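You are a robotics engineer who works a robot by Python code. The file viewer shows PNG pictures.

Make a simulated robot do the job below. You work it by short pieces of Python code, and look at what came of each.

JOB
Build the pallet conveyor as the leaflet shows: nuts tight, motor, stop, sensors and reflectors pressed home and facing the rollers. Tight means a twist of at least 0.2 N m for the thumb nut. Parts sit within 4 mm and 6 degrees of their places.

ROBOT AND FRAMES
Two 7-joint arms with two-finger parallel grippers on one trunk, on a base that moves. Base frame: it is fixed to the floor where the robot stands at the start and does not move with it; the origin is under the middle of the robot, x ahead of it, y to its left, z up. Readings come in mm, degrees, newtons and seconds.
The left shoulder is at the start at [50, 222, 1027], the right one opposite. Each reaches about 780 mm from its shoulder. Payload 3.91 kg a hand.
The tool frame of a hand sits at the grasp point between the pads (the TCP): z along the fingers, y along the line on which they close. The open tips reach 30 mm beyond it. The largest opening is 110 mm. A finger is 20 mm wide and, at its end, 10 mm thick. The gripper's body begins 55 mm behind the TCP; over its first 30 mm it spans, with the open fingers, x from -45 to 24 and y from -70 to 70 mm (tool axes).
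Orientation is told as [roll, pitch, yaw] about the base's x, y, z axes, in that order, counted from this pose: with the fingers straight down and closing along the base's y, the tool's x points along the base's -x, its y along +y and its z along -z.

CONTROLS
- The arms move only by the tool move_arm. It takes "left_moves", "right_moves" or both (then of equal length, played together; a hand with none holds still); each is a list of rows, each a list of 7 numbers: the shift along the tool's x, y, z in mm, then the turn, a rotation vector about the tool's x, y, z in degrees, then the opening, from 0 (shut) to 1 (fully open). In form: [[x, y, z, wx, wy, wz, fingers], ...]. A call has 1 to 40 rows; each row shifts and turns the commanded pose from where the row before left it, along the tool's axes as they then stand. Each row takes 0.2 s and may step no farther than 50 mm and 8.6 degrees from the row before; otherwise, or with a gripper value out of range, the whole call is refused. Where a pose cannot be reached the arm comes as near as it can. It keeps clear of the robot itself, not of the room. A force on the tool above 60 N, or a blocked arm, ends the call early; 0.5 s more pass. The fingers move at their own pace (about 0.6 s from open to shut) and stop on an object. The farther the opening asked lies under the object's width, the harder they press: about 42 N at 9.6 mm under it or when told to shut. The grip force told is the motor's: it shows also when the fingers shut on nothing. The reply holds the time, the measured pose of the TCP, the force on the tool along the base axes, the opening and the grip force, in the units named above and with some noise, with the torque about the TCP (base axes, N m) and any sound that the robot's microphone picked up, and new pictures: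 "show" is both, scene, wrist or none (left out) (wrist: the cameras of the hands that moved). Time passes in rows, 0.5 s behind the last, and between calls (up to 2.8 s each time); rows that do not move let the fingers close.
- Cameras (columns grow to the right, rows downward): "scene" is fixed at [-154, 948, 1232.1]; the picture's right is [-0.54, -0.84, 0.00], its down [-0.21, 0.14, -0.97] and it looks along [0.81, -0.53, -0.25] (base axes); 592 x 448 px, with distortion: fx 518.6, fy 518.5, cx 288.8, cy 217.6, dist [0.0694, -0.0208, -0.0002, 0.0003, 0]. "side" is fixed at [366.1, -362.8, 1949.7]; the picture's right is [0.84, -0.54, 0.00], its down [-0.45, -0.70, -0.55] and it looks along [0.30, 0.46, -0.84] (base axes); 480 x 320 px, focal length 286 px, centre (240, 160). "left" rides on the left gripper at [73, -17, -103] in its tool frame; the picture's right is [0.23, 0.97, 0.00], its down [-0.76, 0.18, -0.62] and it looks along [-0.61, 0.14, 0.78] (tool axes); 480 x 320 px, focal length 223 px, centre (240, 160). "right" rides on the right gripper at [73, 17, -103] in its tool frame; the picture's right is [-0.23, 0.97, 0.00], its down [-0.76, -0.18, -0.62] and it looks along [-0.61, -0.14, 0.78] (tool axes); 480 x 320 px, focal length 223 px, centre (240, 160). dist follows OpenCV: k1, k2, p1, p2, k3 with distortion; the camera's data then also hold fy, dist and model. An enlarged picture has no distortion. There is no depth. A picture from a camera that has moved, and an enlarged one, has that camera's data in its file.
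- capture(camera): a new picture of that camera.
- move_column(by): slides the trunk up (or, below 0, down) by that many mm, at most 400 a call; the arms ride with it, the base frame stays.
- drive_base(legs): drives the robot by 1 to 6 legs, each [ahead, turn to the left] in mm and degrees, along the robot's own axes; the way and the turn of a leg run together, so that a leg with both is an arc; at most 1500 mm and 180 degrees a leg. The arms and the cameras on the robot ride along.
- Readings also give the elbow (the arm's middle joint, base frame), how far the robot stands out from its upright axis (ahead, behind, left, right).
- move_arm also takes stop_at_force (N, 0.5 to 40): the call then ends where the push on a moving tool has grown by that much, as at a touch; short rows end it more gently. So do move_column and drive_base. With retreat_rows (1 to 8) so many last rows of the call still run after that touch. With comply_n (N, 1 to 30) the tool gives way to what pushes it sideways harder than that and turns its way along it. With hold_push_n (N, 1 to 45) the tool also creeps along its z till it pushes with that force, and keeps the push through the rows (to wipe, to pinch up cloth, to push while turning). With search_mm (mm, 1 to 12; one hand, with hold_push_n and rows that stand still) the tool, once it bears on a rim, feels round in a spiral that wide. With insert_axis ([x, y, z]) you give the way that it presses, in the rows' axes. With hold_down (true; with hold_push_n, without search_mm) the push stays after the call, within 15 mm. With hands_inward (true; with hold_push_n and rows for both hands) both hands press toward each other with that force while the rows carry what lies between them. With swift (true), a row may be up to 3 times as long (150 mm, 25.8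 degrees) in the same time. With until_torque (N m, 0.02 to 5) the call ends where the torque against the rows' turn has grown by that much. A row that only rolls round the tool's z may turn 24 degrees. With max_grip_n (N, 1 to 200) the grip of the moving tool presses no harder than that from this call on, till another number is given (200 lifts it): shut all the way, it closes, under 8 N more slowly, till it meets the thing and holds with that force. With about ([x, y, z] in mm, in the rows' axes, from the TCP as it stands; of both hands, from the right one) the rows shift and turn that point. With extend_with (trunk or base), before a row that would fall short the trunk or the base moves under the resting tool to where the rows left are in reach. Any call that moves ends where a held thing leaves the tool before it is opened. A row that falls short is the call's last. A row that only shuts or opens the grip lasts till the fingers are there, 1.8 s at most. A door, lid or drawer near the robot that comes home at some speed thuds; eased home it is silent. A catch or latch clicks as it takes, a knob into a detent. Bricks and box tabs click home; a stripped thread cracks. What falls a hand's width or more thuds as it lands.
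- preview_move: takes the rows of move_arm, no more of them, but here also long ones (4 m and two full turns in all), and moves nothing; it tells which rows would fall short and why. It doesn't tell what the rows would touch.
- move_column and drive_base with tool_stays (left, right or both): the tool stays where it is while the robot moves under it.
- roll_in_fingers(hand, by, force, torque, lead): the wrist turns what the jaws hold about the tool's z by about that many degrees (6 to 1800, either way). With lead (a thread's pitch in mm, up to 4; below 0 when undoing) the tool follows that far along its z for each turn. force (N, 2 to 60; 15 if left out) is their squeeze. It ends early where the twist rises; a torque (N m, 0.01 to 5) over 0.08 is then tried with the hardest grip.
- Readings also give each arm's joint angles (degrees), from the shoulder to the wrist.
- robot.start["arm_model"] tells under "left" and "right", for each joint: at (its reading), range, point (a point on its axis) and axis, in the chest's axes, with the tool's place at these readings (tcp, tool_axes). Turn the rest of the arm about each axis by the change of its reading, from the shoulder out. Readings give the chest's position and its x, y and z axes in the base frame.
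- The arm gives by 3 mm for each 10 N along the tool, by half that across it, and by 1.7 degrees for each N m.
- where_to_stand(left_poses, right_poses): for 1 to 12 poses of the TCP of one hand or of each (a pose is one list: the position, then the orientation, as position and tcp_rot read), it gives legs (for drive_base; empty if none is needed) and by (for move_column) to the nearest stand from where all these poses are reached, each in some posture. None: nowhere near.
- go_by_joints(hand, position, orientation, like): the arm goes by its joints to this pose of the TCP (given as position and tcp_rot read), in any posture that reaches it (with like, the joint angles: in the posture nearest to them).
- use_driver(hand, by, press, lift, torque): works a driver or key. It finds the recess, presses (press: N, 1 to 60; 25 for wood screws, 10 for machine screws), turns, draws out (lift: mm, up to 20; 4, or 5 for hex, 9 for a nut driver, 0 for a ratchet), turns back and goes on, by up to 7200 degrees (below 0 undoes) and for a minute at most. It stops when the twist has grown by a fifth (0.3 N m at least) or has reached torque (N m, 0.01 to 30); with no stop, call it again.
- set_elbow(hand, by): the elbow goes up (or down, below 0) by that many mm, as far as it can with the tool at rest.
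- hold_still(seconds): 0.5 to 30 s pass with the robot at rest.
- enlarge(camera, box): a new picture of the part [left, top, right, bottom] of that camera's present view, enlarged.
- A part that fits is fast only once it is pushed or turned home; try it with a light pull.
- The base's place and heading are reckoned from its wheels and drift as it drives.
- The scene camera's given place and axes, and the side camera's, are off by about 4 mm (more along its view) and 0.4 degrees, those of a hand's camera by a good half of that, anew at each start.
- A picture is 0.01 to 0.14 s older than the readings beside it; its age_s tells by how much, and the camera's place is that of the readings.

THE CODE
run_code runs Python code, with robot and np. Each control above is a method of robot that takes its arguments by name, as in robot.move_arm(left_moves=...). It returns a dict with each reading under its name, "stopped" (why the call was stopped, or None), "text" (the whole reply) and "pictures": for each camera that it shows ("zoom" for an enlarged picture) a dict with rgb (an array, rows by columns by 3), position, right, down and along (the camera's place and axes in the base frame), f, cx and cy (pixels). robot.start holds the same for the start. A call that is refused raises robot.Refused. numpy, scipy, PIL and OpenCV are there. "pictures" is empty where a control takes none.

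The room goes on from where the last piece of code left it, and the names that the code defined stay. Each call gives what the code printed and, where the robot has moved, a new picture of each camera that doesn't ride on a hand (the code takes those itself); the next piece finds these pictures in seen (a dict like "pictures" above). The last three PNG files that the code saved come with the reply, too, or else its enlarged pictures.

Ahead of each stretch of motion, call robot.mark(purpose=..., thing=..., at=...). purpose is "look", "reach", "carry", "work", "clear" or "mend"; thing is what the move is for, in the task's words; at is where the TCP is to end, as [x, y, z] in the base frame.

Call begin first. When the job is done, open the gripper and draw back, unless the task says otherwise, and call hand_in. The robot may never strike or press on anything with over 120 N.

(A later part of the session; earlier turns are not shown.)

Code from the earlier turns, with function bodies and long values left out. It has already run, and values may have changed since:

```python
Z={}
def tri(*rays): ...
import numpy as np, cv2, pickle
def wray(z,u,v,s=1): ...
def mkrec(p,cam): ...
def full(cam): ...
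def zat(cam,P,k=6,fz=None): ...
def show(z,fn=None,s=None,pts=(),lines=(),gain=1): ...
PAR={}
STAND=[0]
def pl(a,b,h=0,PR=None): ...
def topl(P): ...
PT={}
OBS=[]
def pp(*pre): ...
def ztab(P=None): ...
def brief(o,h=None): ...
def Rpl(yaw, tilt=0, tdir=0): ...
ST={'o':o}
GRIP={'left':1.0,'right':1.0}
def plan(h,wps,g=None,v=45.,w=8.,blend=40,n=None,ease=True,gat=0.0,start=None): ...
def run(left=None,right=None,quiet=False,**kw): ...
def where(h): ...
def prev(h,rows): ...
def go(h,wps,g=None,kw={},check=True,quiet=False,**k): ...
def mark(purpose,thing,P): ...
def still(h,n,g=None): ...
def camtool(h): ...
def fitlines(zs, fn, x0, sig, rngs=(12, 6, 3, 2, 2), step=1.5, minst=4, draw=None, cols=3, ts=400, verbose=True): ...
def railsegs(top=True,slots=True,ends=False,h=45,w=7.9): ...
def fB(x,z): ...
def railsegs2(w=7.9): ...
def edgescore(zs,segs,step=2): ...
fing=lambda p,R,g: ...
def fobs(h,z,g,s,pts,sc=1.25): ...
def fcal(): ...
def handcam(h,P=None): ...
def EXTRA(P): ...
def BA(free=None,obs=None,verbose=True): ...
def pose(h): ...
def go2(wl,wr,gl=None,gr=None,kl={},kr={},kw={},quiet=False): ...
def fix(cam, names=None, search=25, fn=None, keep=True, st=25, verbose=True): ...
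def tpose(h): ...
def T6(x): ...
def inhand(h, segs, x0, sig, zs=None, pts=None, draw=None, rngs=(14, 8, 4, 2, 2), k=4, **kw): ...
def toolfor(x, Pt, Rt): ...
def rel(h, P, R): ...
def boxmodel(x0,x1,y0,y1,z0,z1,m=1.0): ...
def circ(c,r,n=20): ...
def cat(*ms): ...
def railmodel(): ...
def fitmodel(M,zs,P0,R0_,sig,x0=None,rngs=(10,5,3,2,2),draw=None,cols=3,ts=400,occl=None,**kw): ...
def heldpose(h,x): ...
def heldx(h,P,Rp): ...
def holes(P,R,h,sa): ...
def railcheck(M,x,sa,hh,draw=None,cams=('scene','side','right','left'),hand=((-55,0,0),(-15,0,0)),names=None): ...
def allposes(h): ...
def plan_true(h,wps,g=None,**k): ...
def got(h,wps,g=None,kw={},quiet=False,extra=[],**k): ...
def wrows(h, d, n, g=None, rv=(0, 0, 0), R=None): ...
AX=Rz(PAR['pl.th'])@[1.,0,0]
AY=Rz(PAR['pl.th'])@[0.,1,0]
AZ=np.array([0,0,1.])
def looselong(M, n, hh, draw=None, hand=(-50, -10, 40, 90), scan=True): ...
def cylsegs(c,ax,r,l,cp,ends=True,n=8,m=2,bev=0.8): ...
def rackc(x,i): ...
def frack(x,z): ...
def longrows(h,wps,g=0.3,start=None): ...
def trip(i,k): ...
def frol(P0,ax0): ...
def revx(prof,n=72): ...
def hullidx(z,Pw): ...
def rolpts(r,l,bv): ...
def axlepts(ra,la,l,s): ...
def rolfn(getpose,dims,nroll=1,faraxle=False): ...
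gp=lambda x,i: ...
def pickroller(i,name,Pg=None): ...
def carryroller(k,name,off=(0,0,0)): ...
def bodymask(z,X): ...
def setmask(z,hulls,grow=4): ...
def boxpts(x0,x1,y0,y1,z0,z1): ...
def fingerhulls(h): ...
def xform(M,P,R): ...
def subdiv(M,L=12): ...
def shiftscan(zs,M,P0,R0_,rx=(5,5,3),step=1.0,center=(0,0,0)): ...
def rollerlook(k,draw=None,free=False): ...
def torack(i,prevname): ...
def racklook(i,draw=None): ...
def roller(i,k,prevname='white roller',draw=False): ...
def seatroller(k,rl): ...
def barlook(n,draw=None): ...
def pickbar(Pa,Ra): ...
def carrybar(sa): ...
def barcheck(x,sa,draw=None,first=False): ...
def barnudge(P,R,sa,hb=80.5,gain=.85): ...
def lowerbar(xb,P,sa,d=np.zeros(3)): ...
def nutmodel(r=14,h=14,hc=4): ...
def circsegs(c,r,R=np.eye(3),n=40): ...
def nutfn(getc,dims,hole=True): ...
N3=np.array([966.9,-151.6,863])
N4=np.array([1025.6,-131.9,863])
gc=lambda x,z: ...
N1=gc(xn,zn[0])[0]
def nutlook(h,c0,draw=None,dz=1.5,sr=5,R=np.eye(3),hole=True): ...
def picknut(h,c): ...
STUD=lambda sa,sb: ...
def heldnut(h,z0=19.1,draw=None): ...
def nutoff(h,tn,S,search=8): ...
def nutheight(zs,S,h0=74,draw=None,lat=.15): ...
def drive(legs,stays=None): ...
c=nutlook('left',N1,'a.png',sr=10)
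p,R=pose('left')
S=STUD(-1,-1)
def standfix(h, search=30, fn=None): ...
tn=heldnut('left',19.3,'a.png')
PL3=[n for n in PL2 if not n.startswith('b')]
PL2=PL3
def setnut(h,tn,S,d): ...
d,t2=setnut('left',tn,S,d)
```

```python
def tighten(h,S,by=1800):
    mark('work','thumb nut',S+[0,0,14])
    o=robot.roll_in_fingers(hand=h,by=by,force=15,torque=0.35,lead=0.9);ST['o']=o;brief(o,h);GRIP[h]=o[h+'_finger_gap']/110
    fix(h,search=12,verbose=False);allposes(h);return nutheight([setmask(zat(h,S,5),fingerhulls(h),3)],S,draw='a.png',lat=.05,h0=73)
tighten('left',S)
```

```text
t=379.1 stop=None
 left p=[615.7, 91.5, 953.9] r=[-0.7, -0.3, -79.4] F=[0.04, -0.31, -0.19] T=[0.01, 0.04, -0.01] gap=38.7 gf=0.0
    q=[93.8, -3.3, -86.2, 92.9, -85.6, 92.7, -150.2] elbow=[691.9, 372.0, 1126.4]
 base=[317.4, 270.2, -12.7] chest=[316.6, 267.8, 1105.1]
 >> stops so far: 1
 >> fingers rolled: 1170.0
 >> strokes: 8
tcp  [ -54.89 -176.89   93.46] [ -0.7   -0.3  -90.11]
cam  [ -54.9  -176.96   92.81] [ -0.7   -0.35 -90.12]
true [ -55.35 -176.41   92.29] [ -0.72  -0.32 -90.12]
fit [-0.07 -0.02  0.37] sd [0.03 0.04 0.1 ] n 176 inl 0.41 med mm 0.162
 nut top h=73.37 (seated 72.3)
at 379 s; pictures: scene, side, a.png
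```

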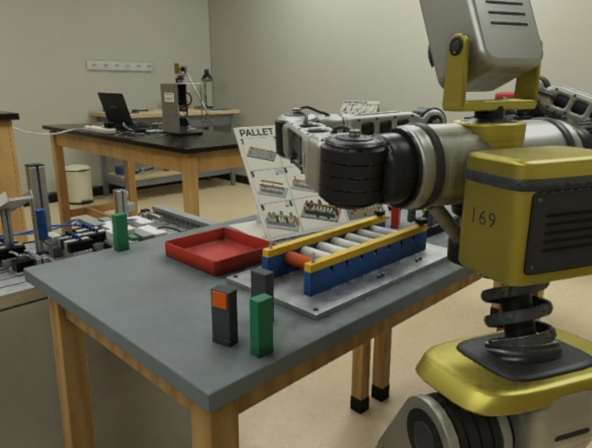

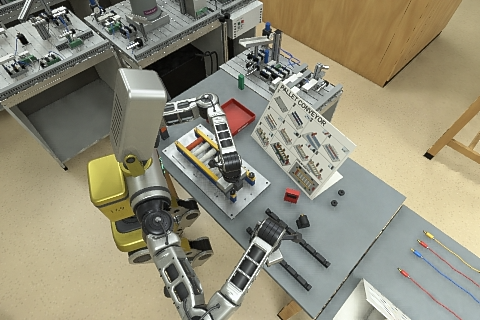

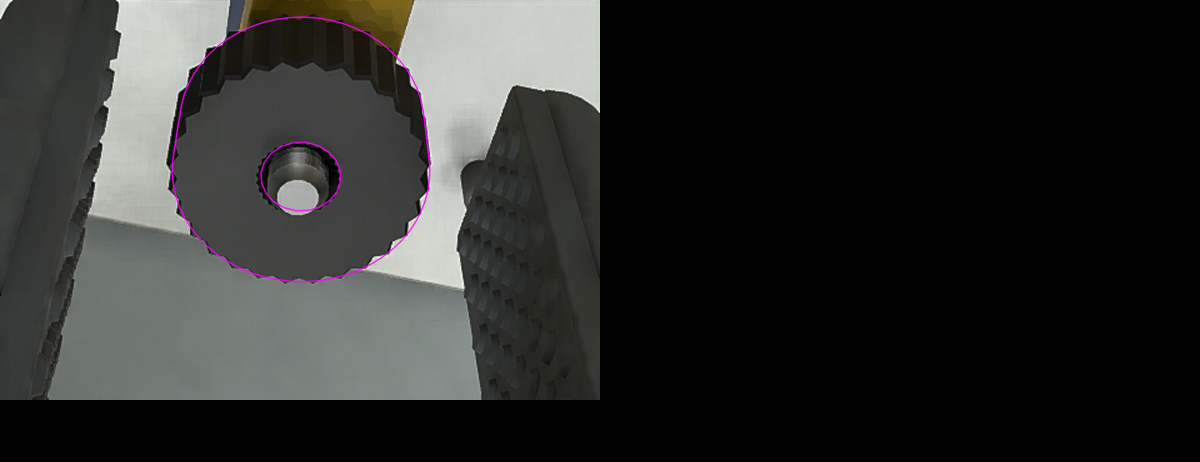

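```python
tighten('left',S,720)
```

```text
t=421.1 stop=the twist at the wrist rose to the torque asked for
 left p=[615.8, 91.8, 953.2] r=[-0.2, 0.7, -19.4] F=[-0.27, 0.05, -0.02] T=[0.01, -0.01, 0.02] gap=39.4 gf=0.1
    q=[94.2, -3.5, -86.9, 92.4, -84.8, 92.5, -90.4] elbow=[690.9, 369.2, 1128.3]
 base=[317.4, 270.2, -12.7] chest=[316.6, 267.8, 1105.1]
 >> stops so far: 1
 >> fingers rolled: 289.0
 >> strokes: 5
 >> stopped: the twist at the wrist rose to the torque asked for
tcp  [ -54.74 -176.61   92.76] [ -0.2    0.7  -30.11]
cam  [ -54.61 -175.87   92.44] [ -0.06   0.8  -30.19]
true [ -54.55 -176.47   90.5 ] [ -0.09   0.83 -30.14]
fit [-0.01 -0.01 -0.42] sd [0.05 0.03 0.1 ] n 190 inl 0.35 med mm 0.184
 nut top h=72.58 (seated 72.3)
at 421 s; pictures: scene, side, a.png
```

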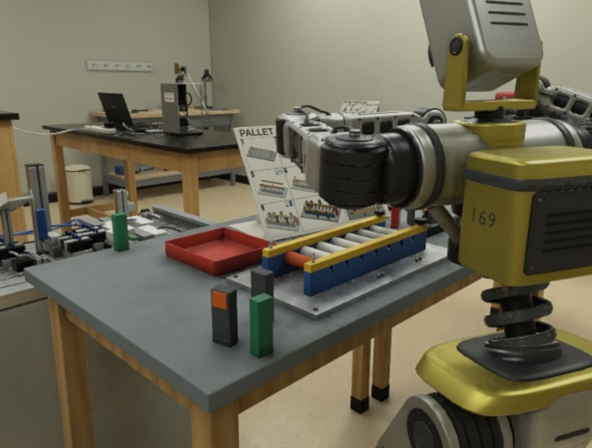

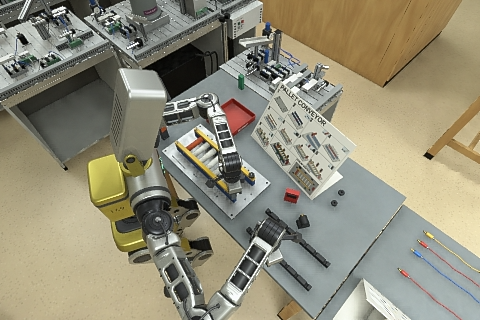

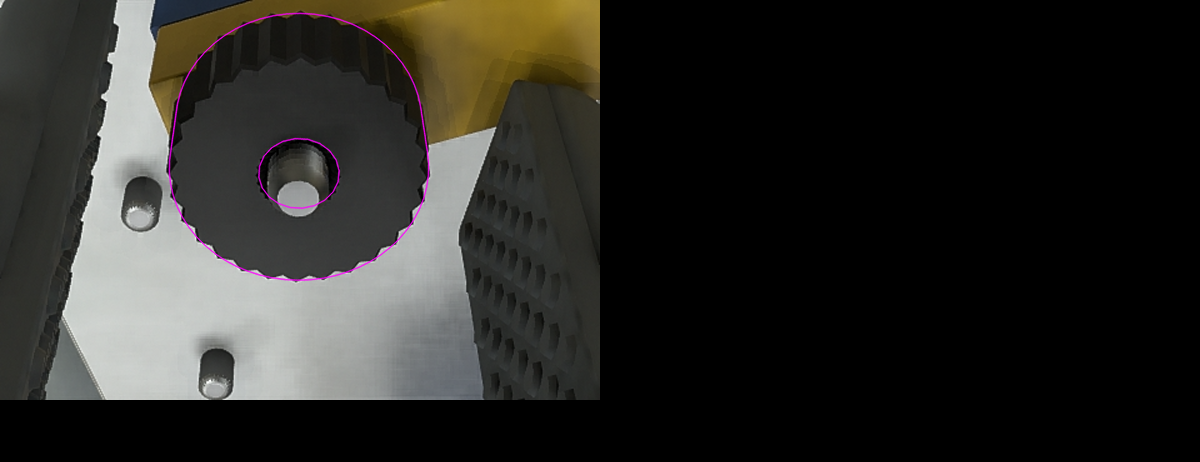

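```python
zsd=mkrec(Z['sd_all'],'side');zsc=mkrec(Z['sc_all'],'scene')
for n,a,b in [('TL',(703,203),(465,253)),('TR',(891,364),(717,241)),('BL',(627,339),(536,482)),('BR',(779,497),(783,434))]:
    P,e=tri(wray(zsd,*a,2.5),wray(zsc,*b,2));print(n,topl(P),e)
z=zat('side',pl(260,-450,60),4);show(z,'a.png')
for nm,c0 in(('N3',np.r_[N3[:2],ztab()+13.8]),('N4',np.r_[N4[:2],ztab()+13.8])):
    z6=zat('side',c0);gc=lambda x,z:(c0+[x[0],x[1],0],np.eye(3))
    x=fitlines([z6],nutfn(gc,lambda x:[12.5,13.8,4.6,3.5]),[0,0],[5,5],rngs=(8,5,3,2),step=.5);globals()[nm]=c0+[x[0],x[1],0];print(nm,topl(globals()[nm]))
p,R=tpose('left');z=zat('side',p+[0,0,130],5)
rings=[np.array([p+[r*np.cos(a),r*np.sin(a),h] for a in np.linspace(0,2*np.pi,25)]) for r,h in((45,190),(40,130))]
show(z,'b.png',lines=rings)
```

```text
TL [395.74  -13.158 256.436] [1.31 1.31]
TR [ 329.131 -428.066  255.027] [0.85 0.85]
BL [244.538   9.211  -1.783] [1.29 1.29]
BR [ 183.376 -405.506   -5.188] [1.69 1.69]
fit [3.29 4.48] sd [0.14 0.13] n 196 inl 0.92 med mm 0.171
N3 [ 234.353 -483.745    1.909]
fit [3.88 4.72] sd [0.14 0.13] n 196 inl 0.93 med mm 0.182
N4 [ 296.465 -476.27     1.909]
at 421 s; pictures: a.png, b.png
```

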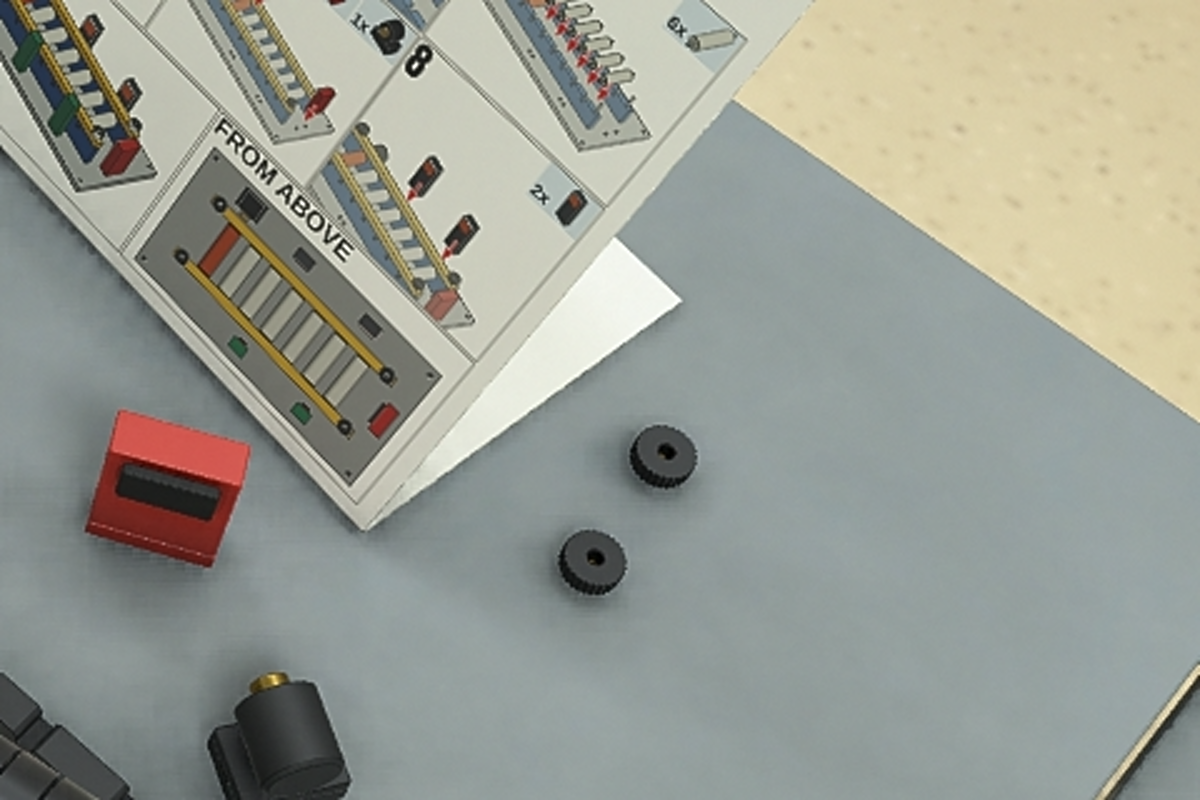

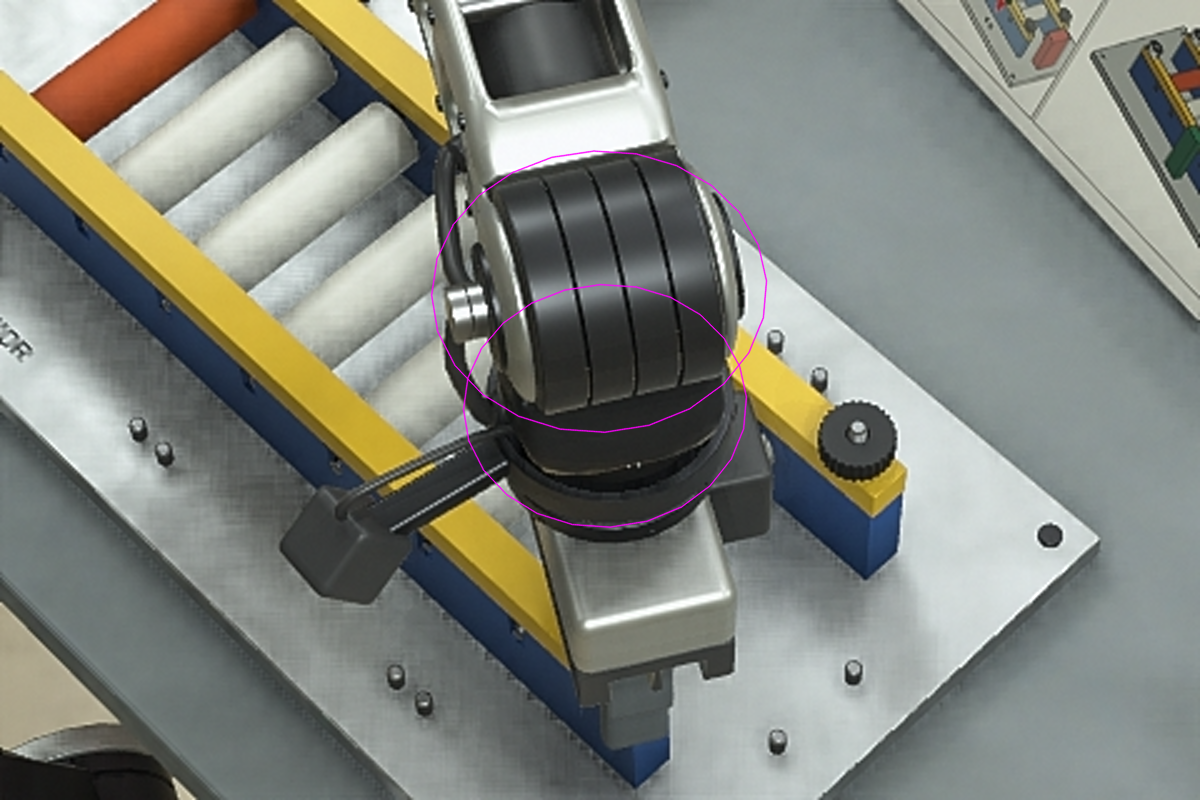

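```python
p,R=pose('left');mark('clear','thumb nut',pl(150,290,150))
o=go('left',[(p+[0,0,55],None),(pl(60,60,160),Rpl(15)),(pl(150,290,150),Rpl(40))],g=0.38,v=[30,48,48],blend=[25,100],gat=1)
mark('reach','thumb nut',N3+[0,0,19.3])
o=drive([[0,47.5],[-190,0],[0,-60],[183,60]])
show(full('right'),'a.png',pts=[np.array([PT[n](PAR) for n in PL2])])
```

```text
t=424.3 stop=None
 left p=[729.1, 589.4, 1008.7] r=[0.0, 0.2, 50.7] F=[0.0, 0.1, -0.6] T=[0.02, -0.01, -0.02] gap=41.4 gf=0.1
    q=[93.9, 87.4, -74.9, 114.5, -81.5, 107.2, -88.2] elbow=[510.4, 756.9, 1110.6]
 base=[317.4, 270.1, -12.7] chest=[315.2, 266.7, 1104.5]
 >> left joints allow a turn about the tool's z of: [80.0, -260.0]
 >> stops so far: 1
   plate coords left [150.6  291.6  148.23] rpy [ 0.05  0.19 39.93]
t=433.5 stop=None
 left p=[369.6, 691.3, 1010.1] r=[0.0, 0.1, 98.8] F=[0.5, -0.4, -0.6] T=[0.02, -0.03, 0.04] gap=41.4 gf=0.0
    q=[93.7, 87.3, -74.7, 114.5, -81.6, 107.2, -88.0] elbow=[100.5, 639.0, 1110.8]
 right p=[835.3, 51.5, 1015.7] r=[0.0, -0.2, -145.2] F=[-0.8, -0.4, -0.7] T=[0.01, 0.0, 0.01] gap=41.6 gf=0.1
    q=[75.3, 82.5, -53.6, 114.4, -82.3, 110.8, 33.3] elbow=[717.3, -188.2, 1101.6]
 base=[335.2, 167.6, 35.5] chest=[332.8, 168.8, 1105.2]
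 >> stops so far: 1
axis [-316.  -50.] rel 24.8
   plate coords left [-186.07  457.95  147.58] rpy [ 0.12  0.04 88.17]
   plate coords right [ 153.73 -255.49  155.14] rpy [   0.05   -0.21 -155.93]
at 433 s; pictures: scene, side, a.png
```

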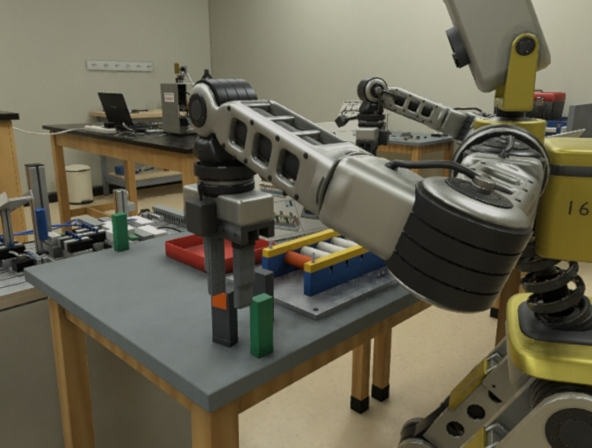

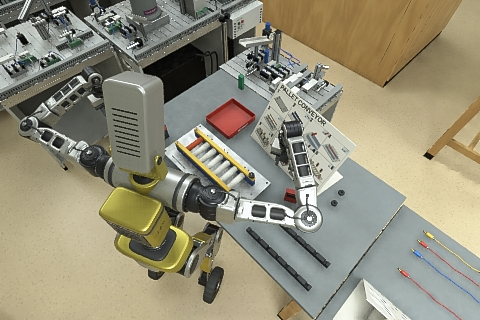

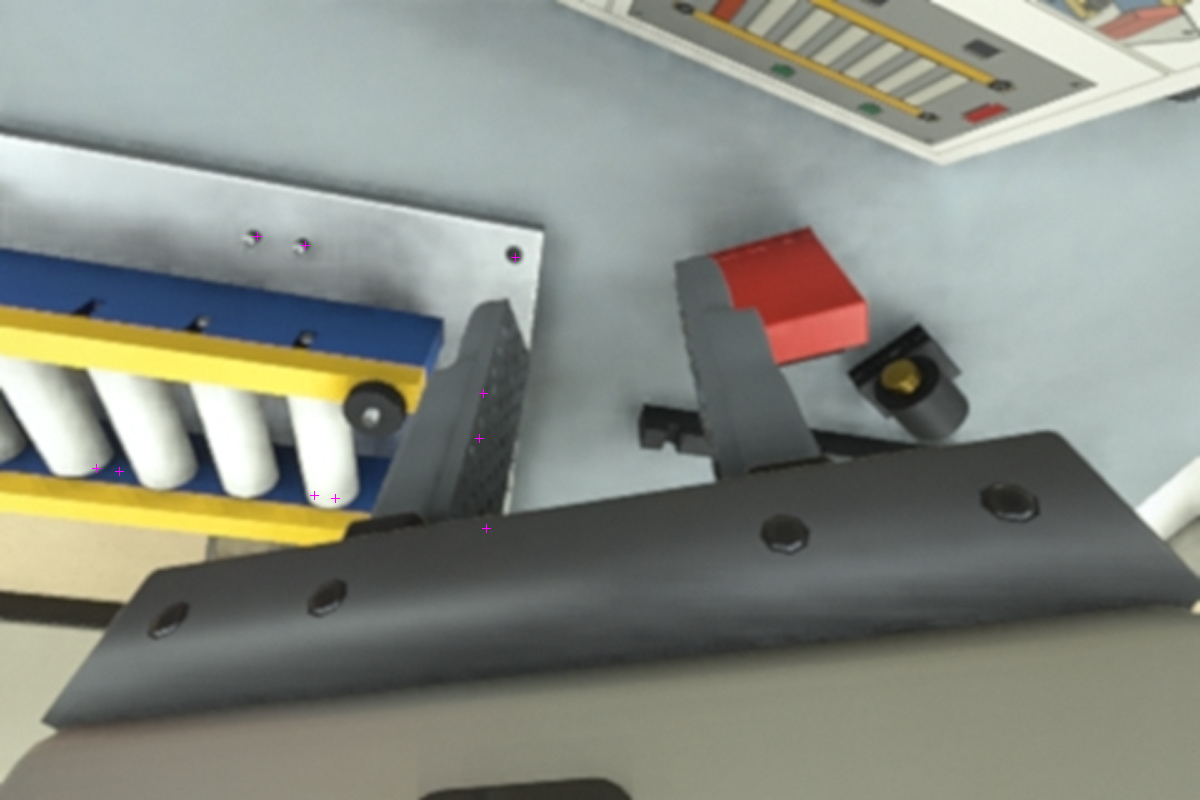

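```python
standfix('right',20)
mark('reach','thumb nut',N3+[0,0,19.3])
o=go('right',[(pl(150,-430,150),Rpl(135)),(N3+[0,0,90]-12*AY-10*AX,Rpl(90)),(N3+[0,0,45],None)],v=[45,45,20],blend=[60,20])
show(full('right'),'b.png',pts=[N3,N4]);show(zat('side',N3+[0,0,100],3),'c.png')
c=nutlook('right',N3,'a.png',sr=10)
```

```text
view (80, 'right') n 3 med mm 0.01 worst s2b 0.01
S4.x=6.82(1.62) S4.y=-0.04(2.10) S4.z=-0.01(0.30) S4.th=0.65(0.17)
V53.tx=-0.07(1.48) V53.rx=0.01(0.15) V53.ty=-0.17(1.22) V53.ry=-0.00(0.14) V53.tz=0.21(1.04) V53.rz=0.02(0.14)
['scrFR', 's2a', 's2b']
t=437.4 stop=None
 right p=[961.9, -155.5, 907.6] r=[0.0, -0.3, 101.1] F=[-1.1, -0.2, -0.5] T=[-0.01, 0.0, 0.01] gap=41.6 gf=0.0
    q=[62.6, 92.7, -65.8, 74.2, -87.8, 87.3, 96.0] elbow=[678.4, -221.0, 1111.5]
 base=[335.3, 167.7, 35.5] chest=[332.1, 169.6, 1105.2]
 >> right joints allow a turn about the tool's z of: [70.0, -260.0]
 >> stops so far: 1
   plate coords right [ 236.74 -484.86   46.25] rpy [-0.02 -0.13 89.97]
fit [ 0.57  2.36 -2.12] sd [0.04 0.17 0.32] n 187 inl 0.43 med mm 0.183
 nut top in tool [-3.2   1.36 46.47] plate [ 235.4  -481.56   -0.21]
at 437 s; pictures: scene, side, b.png, c.png, a.png
```

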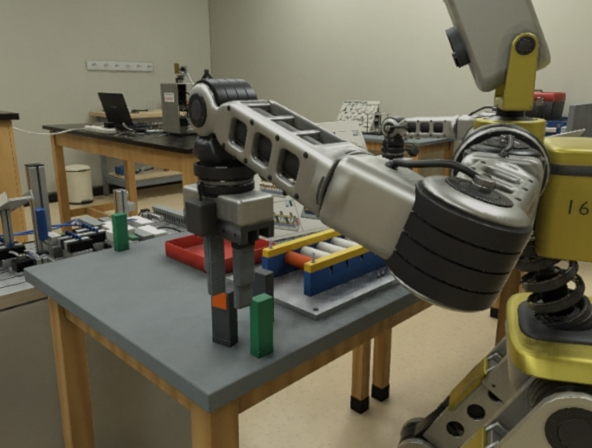

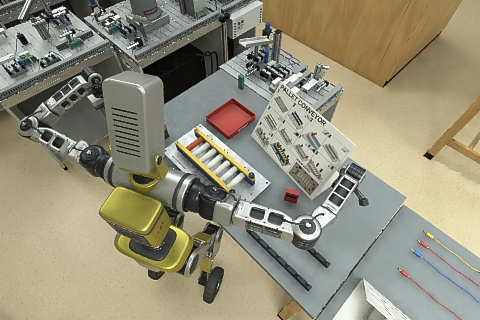

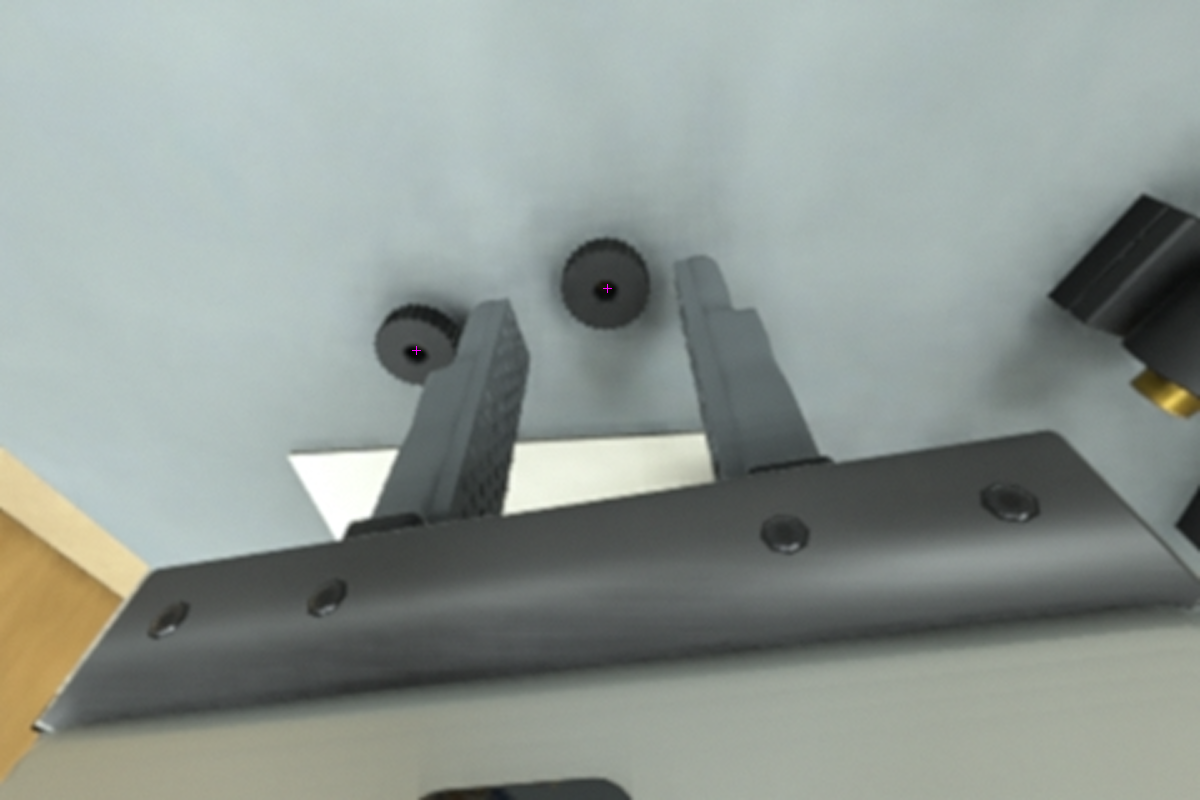

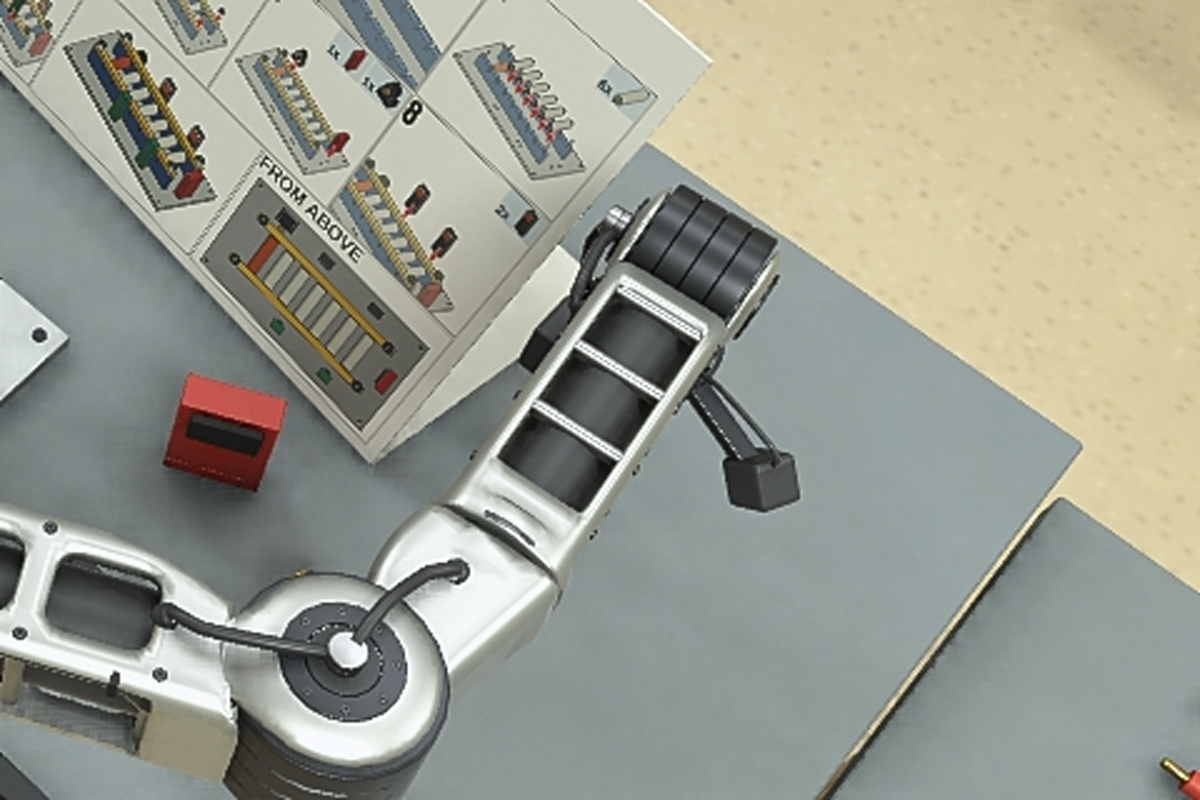

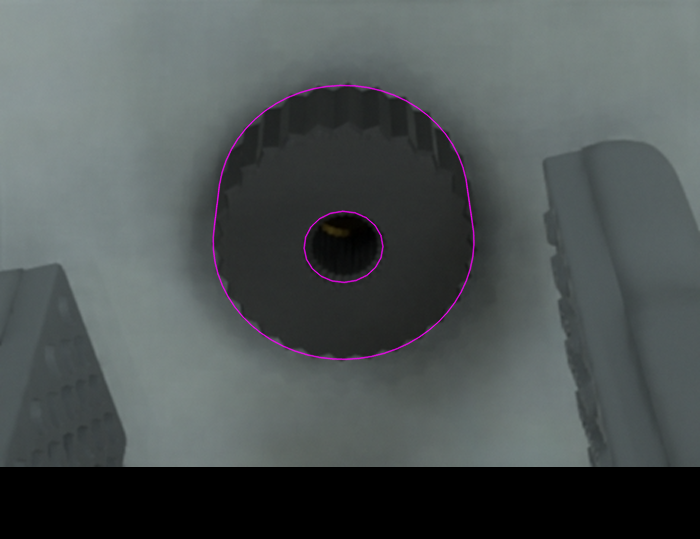

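```python
NUTD=[12.88,13.8,4.6,3.95]
c=nutlook('right',c);picknut('right',c)
p,R=pose('right');S=STUD(1,1);mark('carry','thumb nut',S+[0,0,18])
o=go('right',[(p+[0,0,95]-15*AX-12*AY,None),(pl(120,-390,150),Rpl(125)),(S+[0,0,72]-20*AY,Rpl(185)),(S+[0,0,33.2+20],None)],v=[35,45,48,16],blend=[40,80,15])
fix('right',search=25,fn='b.png');tn=heldnut('right',19.3,'a.png');d=nutoff('right',tn,S);show(full('right'),'c.png',pts=[S])
```

```text
fit [-0.07 -0.67  1.29] sd [0.04 0.17 0.33] n 181 inl 0.42 med mm 0.169
 nut top in tool [-2.56  1.57 45.17] plate [ 235.19 -482.2     1.08]
fit [ 0.27  0.34 -0.18] sd [0.04 0.17 0.28] n 159 inl 0.39 med mm 0.175
 nut top in tool [ 0.3  -0.57 20.44] plate [ 235.53 -481.92    0.91]
 grip 24.5 [-0.2, -0.5, 0.2]
t=443.9 stop=None
 right p=[657.4, 458.3, 989.8] r=[-0.1, 0.0, -164.0] F=[0.9, 0.0, -0.4] T=[-0.01, 0.02, 0.03] gap=24.5 gf=41.6
    q=[97.0, 4.3, -84.8, 80.0, -84.1, 96.7, 95.7] elbow=[744.3, 185.2, 1145.4]
 base=[335.3, 167.7, 35.5] chest=[331.9, 169.7, 1107.2]
 >> right joints allow a turn about the tool's z of: [80.0, -260.0]
 >> stops so far: 1
   plate coords right [ 54.86 177.18 130.06] rpy [  -0.16    0.06 -175.08]
view (82, 'right') n 4 med mm 0.01 worst ma 0.02
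right ['scrFL', 'scrNL', 'ma', 'mb']
V54.tx=-2.53(0.56) V54.rx=-0.08(0.07) V54.ty=0.89(0.37) V54.ry=-0.09(0.11) V54.tz=1.45(0.15) V54.rz=-0.06(0.08)
fit [ 0.4   0.4  -0.01] sd [0.06 0.06 0.05] n 100 inl 0.33 med mm 0.208
 nut top in tool [ 0.5  -0.27 19.31] plate [ 54.01 180.55 110.28]
 nut bottom from stud tip [-1.34  4.52 18.98] tool rpy [  -0.28    0.01 -175.09]
at 444 s; pictures: scene, side, b.png, a.png, c.png
```

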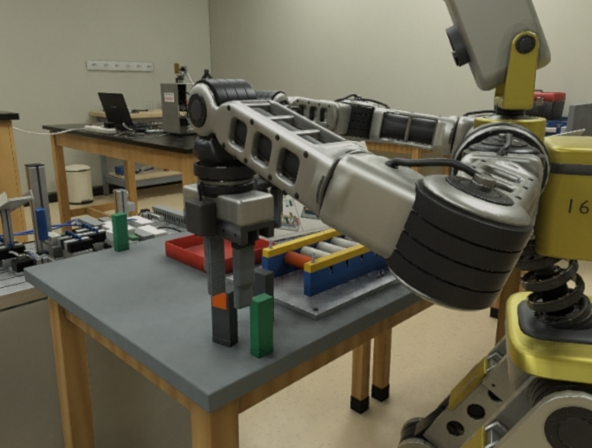

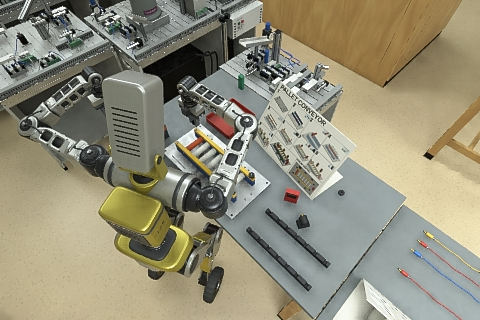

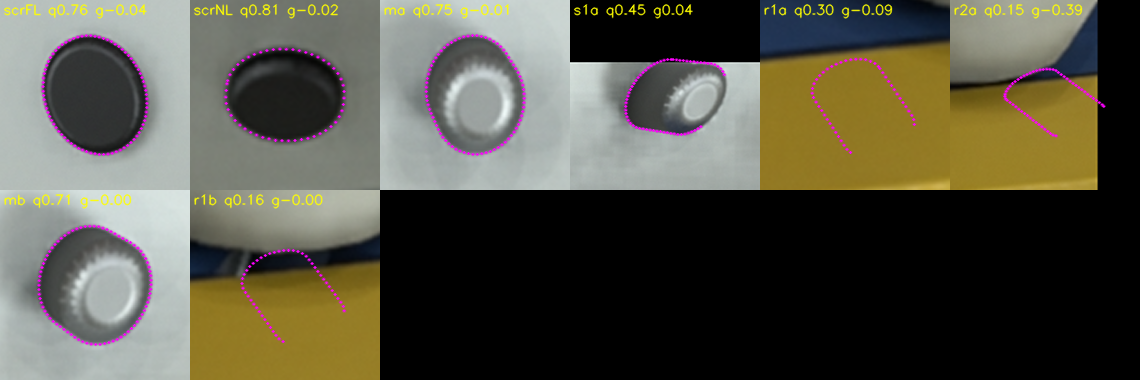

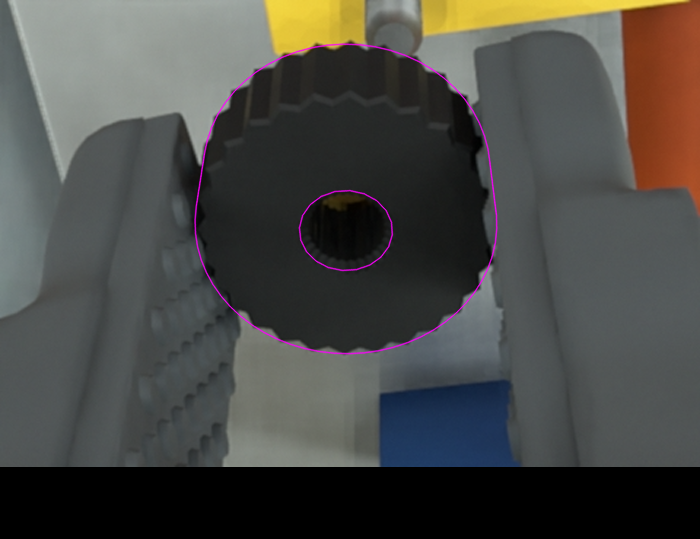

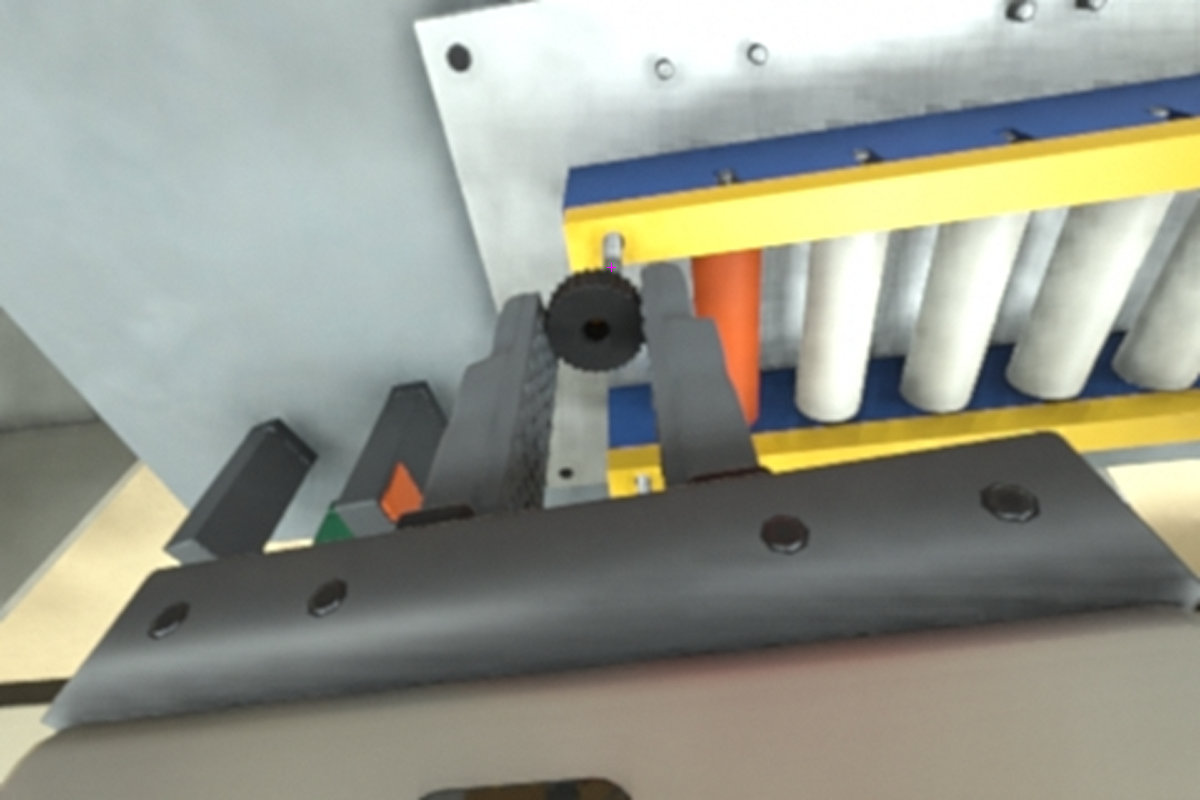

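```python
import inspect
print(topl(S),d, ST['o']['time'] if 'time' in ST['o'] else ST['o'].keys())
```

```text
[ 55.344 176.095  77.5  ] [-2.229  4.149 18.98 ] 443.9
at 444 s; pictures: none, as the robot has not moved
```

```python
mark('carry','thumb nut',S+[0,0,14])
d,t2=setnut('right',tn,S,d);print(t2-tn)
```

```text
no features
 nut bottom from stud tip [ 1.93 -3.5   2.84] tool rpy [  -0.17   -0.01 -175.14]
 nut bottom from stud tip [0.57 2.18 4.78] tool rpy [  -0.19   -0.11 -175.11]
stopped in row 5 (right hand): the force on the tool changed by as much as was asked; the commanded pose now lies on the row's line, as far along as the tool got [1.2, 0.3, -0.6]
no features
 nut bottom from stud tip [-0.4  -2.84 -1.33] tool rpy [  -0.09   -0.13 -175.03]
fit [ 0.41  0.4  -0.01] sd [0.06 0.06 0.05] n 99 inl 0.36 med mm 0.166
 nut top in tool [ 0.5  -0.26 19.31] plate [ 54.99 173.23  89.96]
[0.005 0.009 0.007]
at 447 s; pictures: scene, side, a.png
```

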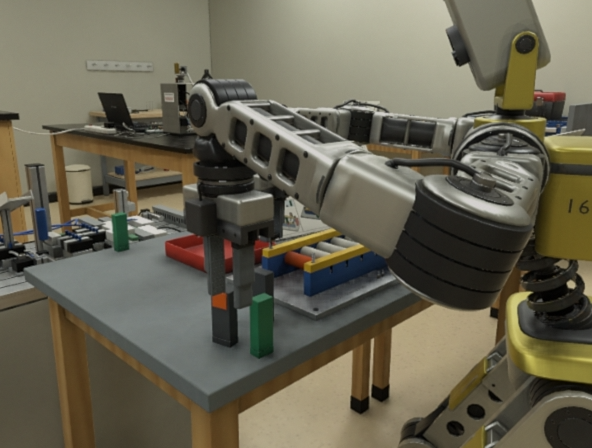

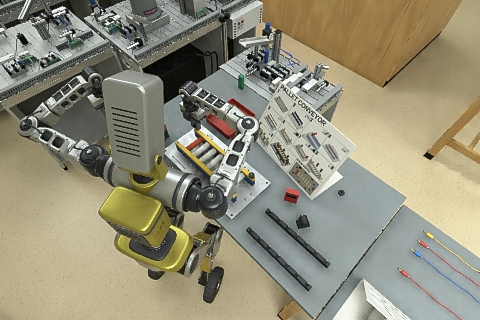

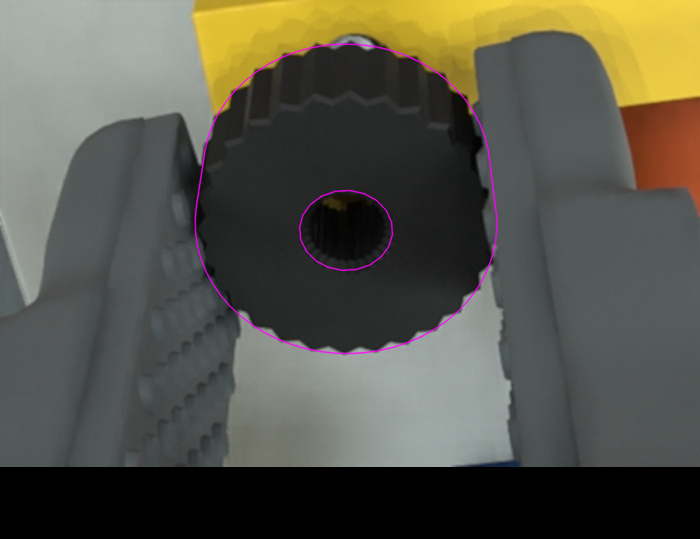

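```python
z=full('right');show(z,'a.png',pts=[S])
z2=zat('side',S,6);show(z2,'b.png',pts=[S]);
z3=zat('left',S,5);show(z3,'c.png',pts=[S])
print(ST['o']['text'])
```

```text
time: 446.8
left_position: [369.6, 691.5, 1010.1]
left_tcp_rot: [0.1, 0.1, 98.8]
left_ft_force: [0.7, -1.1, 0.4]
left_torque: [0.02, -0.01, 0.0]
left_finger_gap: 41.4
left_finger_force: 0.1
left_joint angles: [91.4, 87.4, -72.8, 114.7, -81.8, 106.9, -88.1]
left_elbow: [98.6, 637.3, 1112.8]
right_position: [657.8, 454.0, 968.8]
right_tcp_rot: [-0.1, 0.0, -163.9]
right_ft_force: [1.2, 0.3, -0.6]
right_torque: [-0.04, -0.04, -0.02]
right_finger_gap: 24.5
right_finger_force: 42.0
right_joint angles: [94.9, 5.4, -86.3, 82.1, -85.7, 94.7, 96.4]
right_elbow: [748.5, 179.9, 1132.3]
right joints allow a turn about the tool's z of: [70.0, -260.0]
trunk travel left (down, up): [-349.0, 134.0]
robot x, y, heading: [335.3, 167.7, 35.5]
stands out: [521.0, 293.0, 579.0, 293.0]
chest position: [332.0, 169.8, 1107.2]
chest axes: [[0.8151, 0.5794, -0.0001], [-0.5794, 0.8151, 0.0001], [0.0001, 0.0, 1.0]]
stops so far: 1
stopped in row 5 (right hand): the force on the tool changed by as much as was asked; the commanded pose now lies on the row's line, as far along as the tool got
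at 447 s; pictures: a.png, b.png, c.png
```

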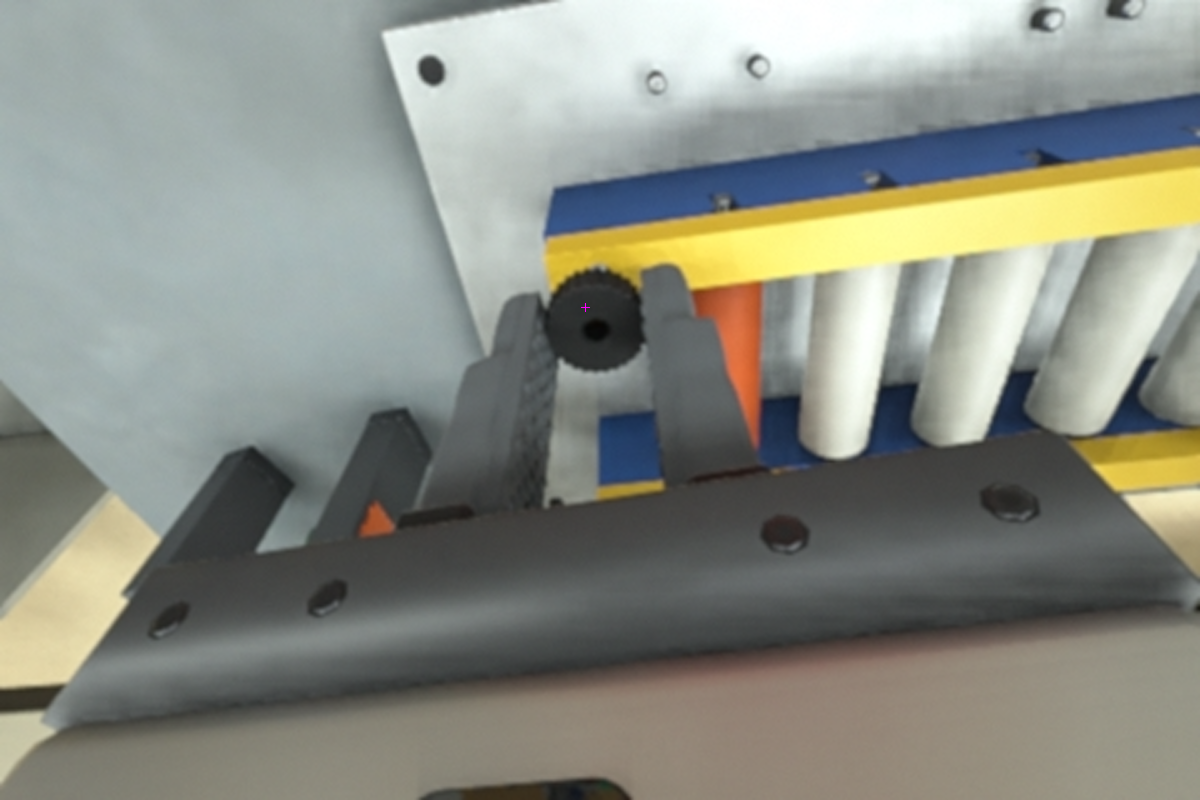

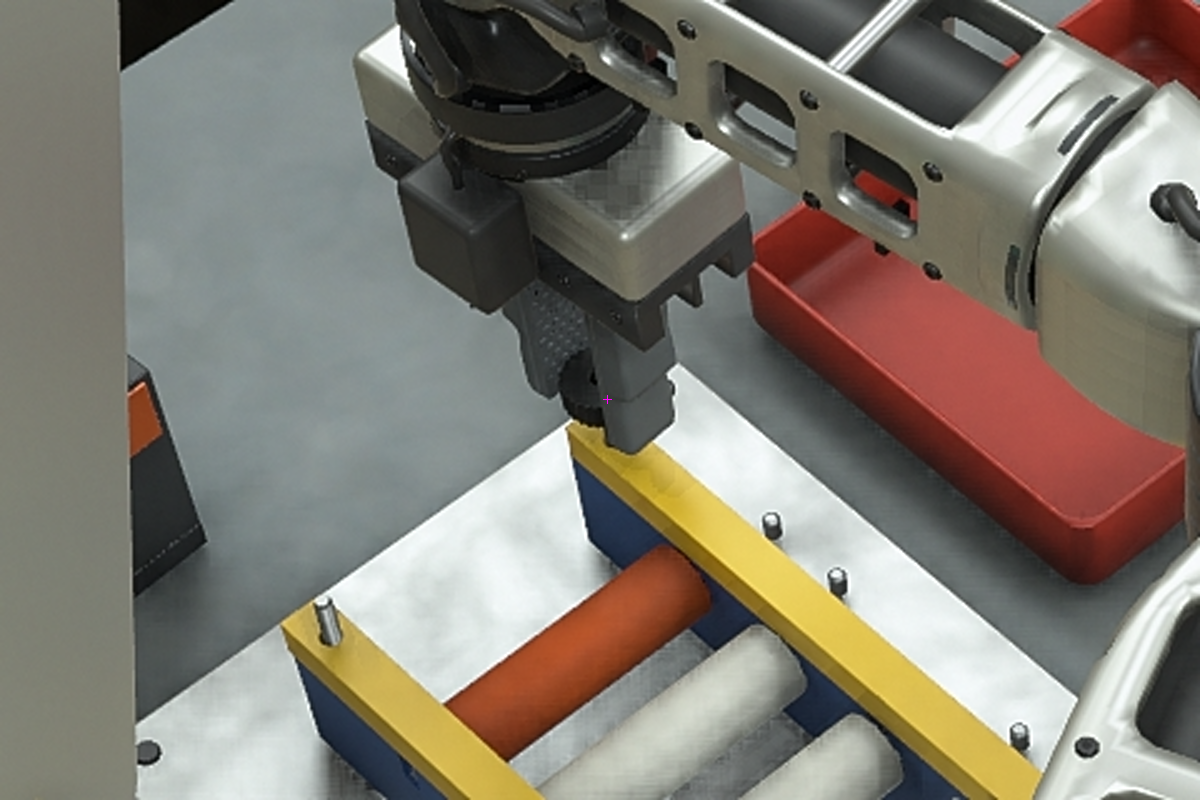

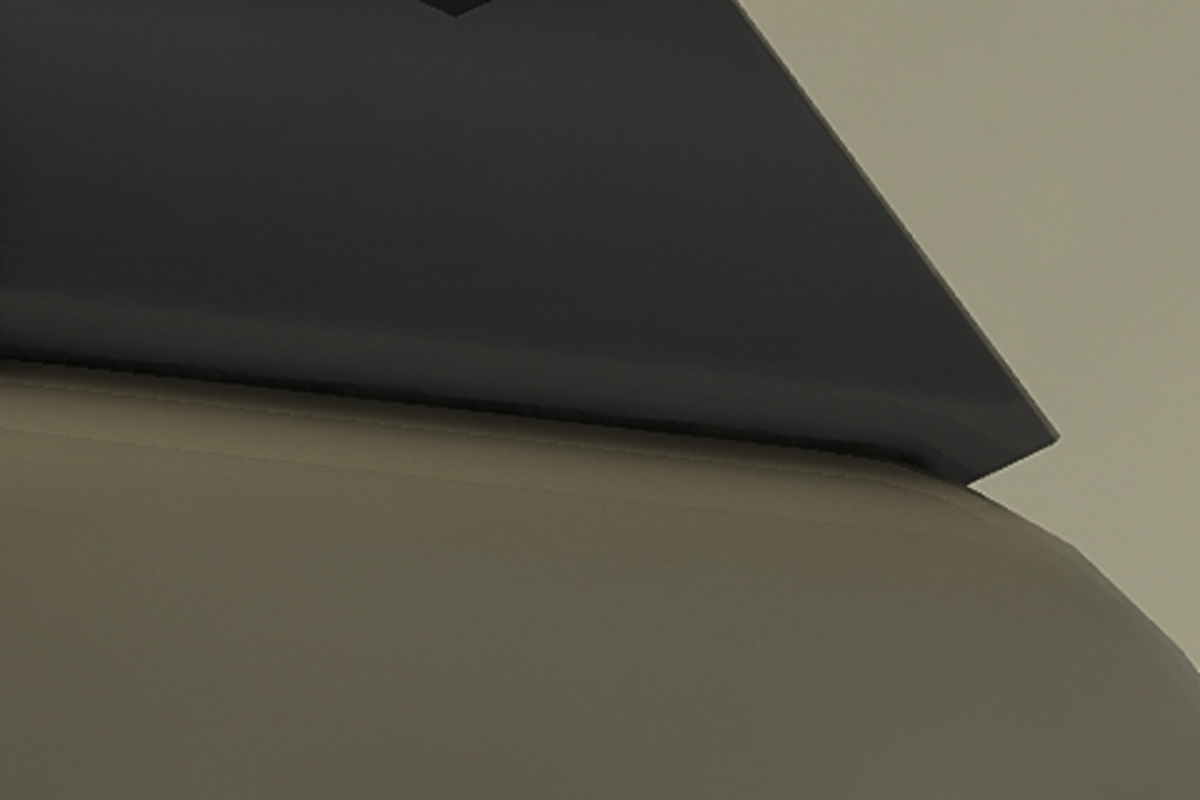

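```python
v=fix('right',search=40,fn='a.png')
d=nutoff('right',tn,S,search=12)
z=full('right');show(z,'b.png',pts=[S]+[PT[n](PAR) for n in PL2])
```

```text
view (88, 'right') n 4 med mm 0.04 worst mb 0.06
right ['scrFL', 'ma', 's1a', 'mb']
V57.tx=-2.88(0.38) V57.rx=-0.02(0.14) V57.ty=-0.19(0.45) V57.ry=-0.06(0.08) V57.tz=1.88(0.32) V57.rz=0.03(0.06)
 nut bottom from stud tip [-1.03  0.3  -2.9 ] tool rpy [  -0.12   -0.14 -175.09]
at 447 s; pictures: a.png, b.png
```

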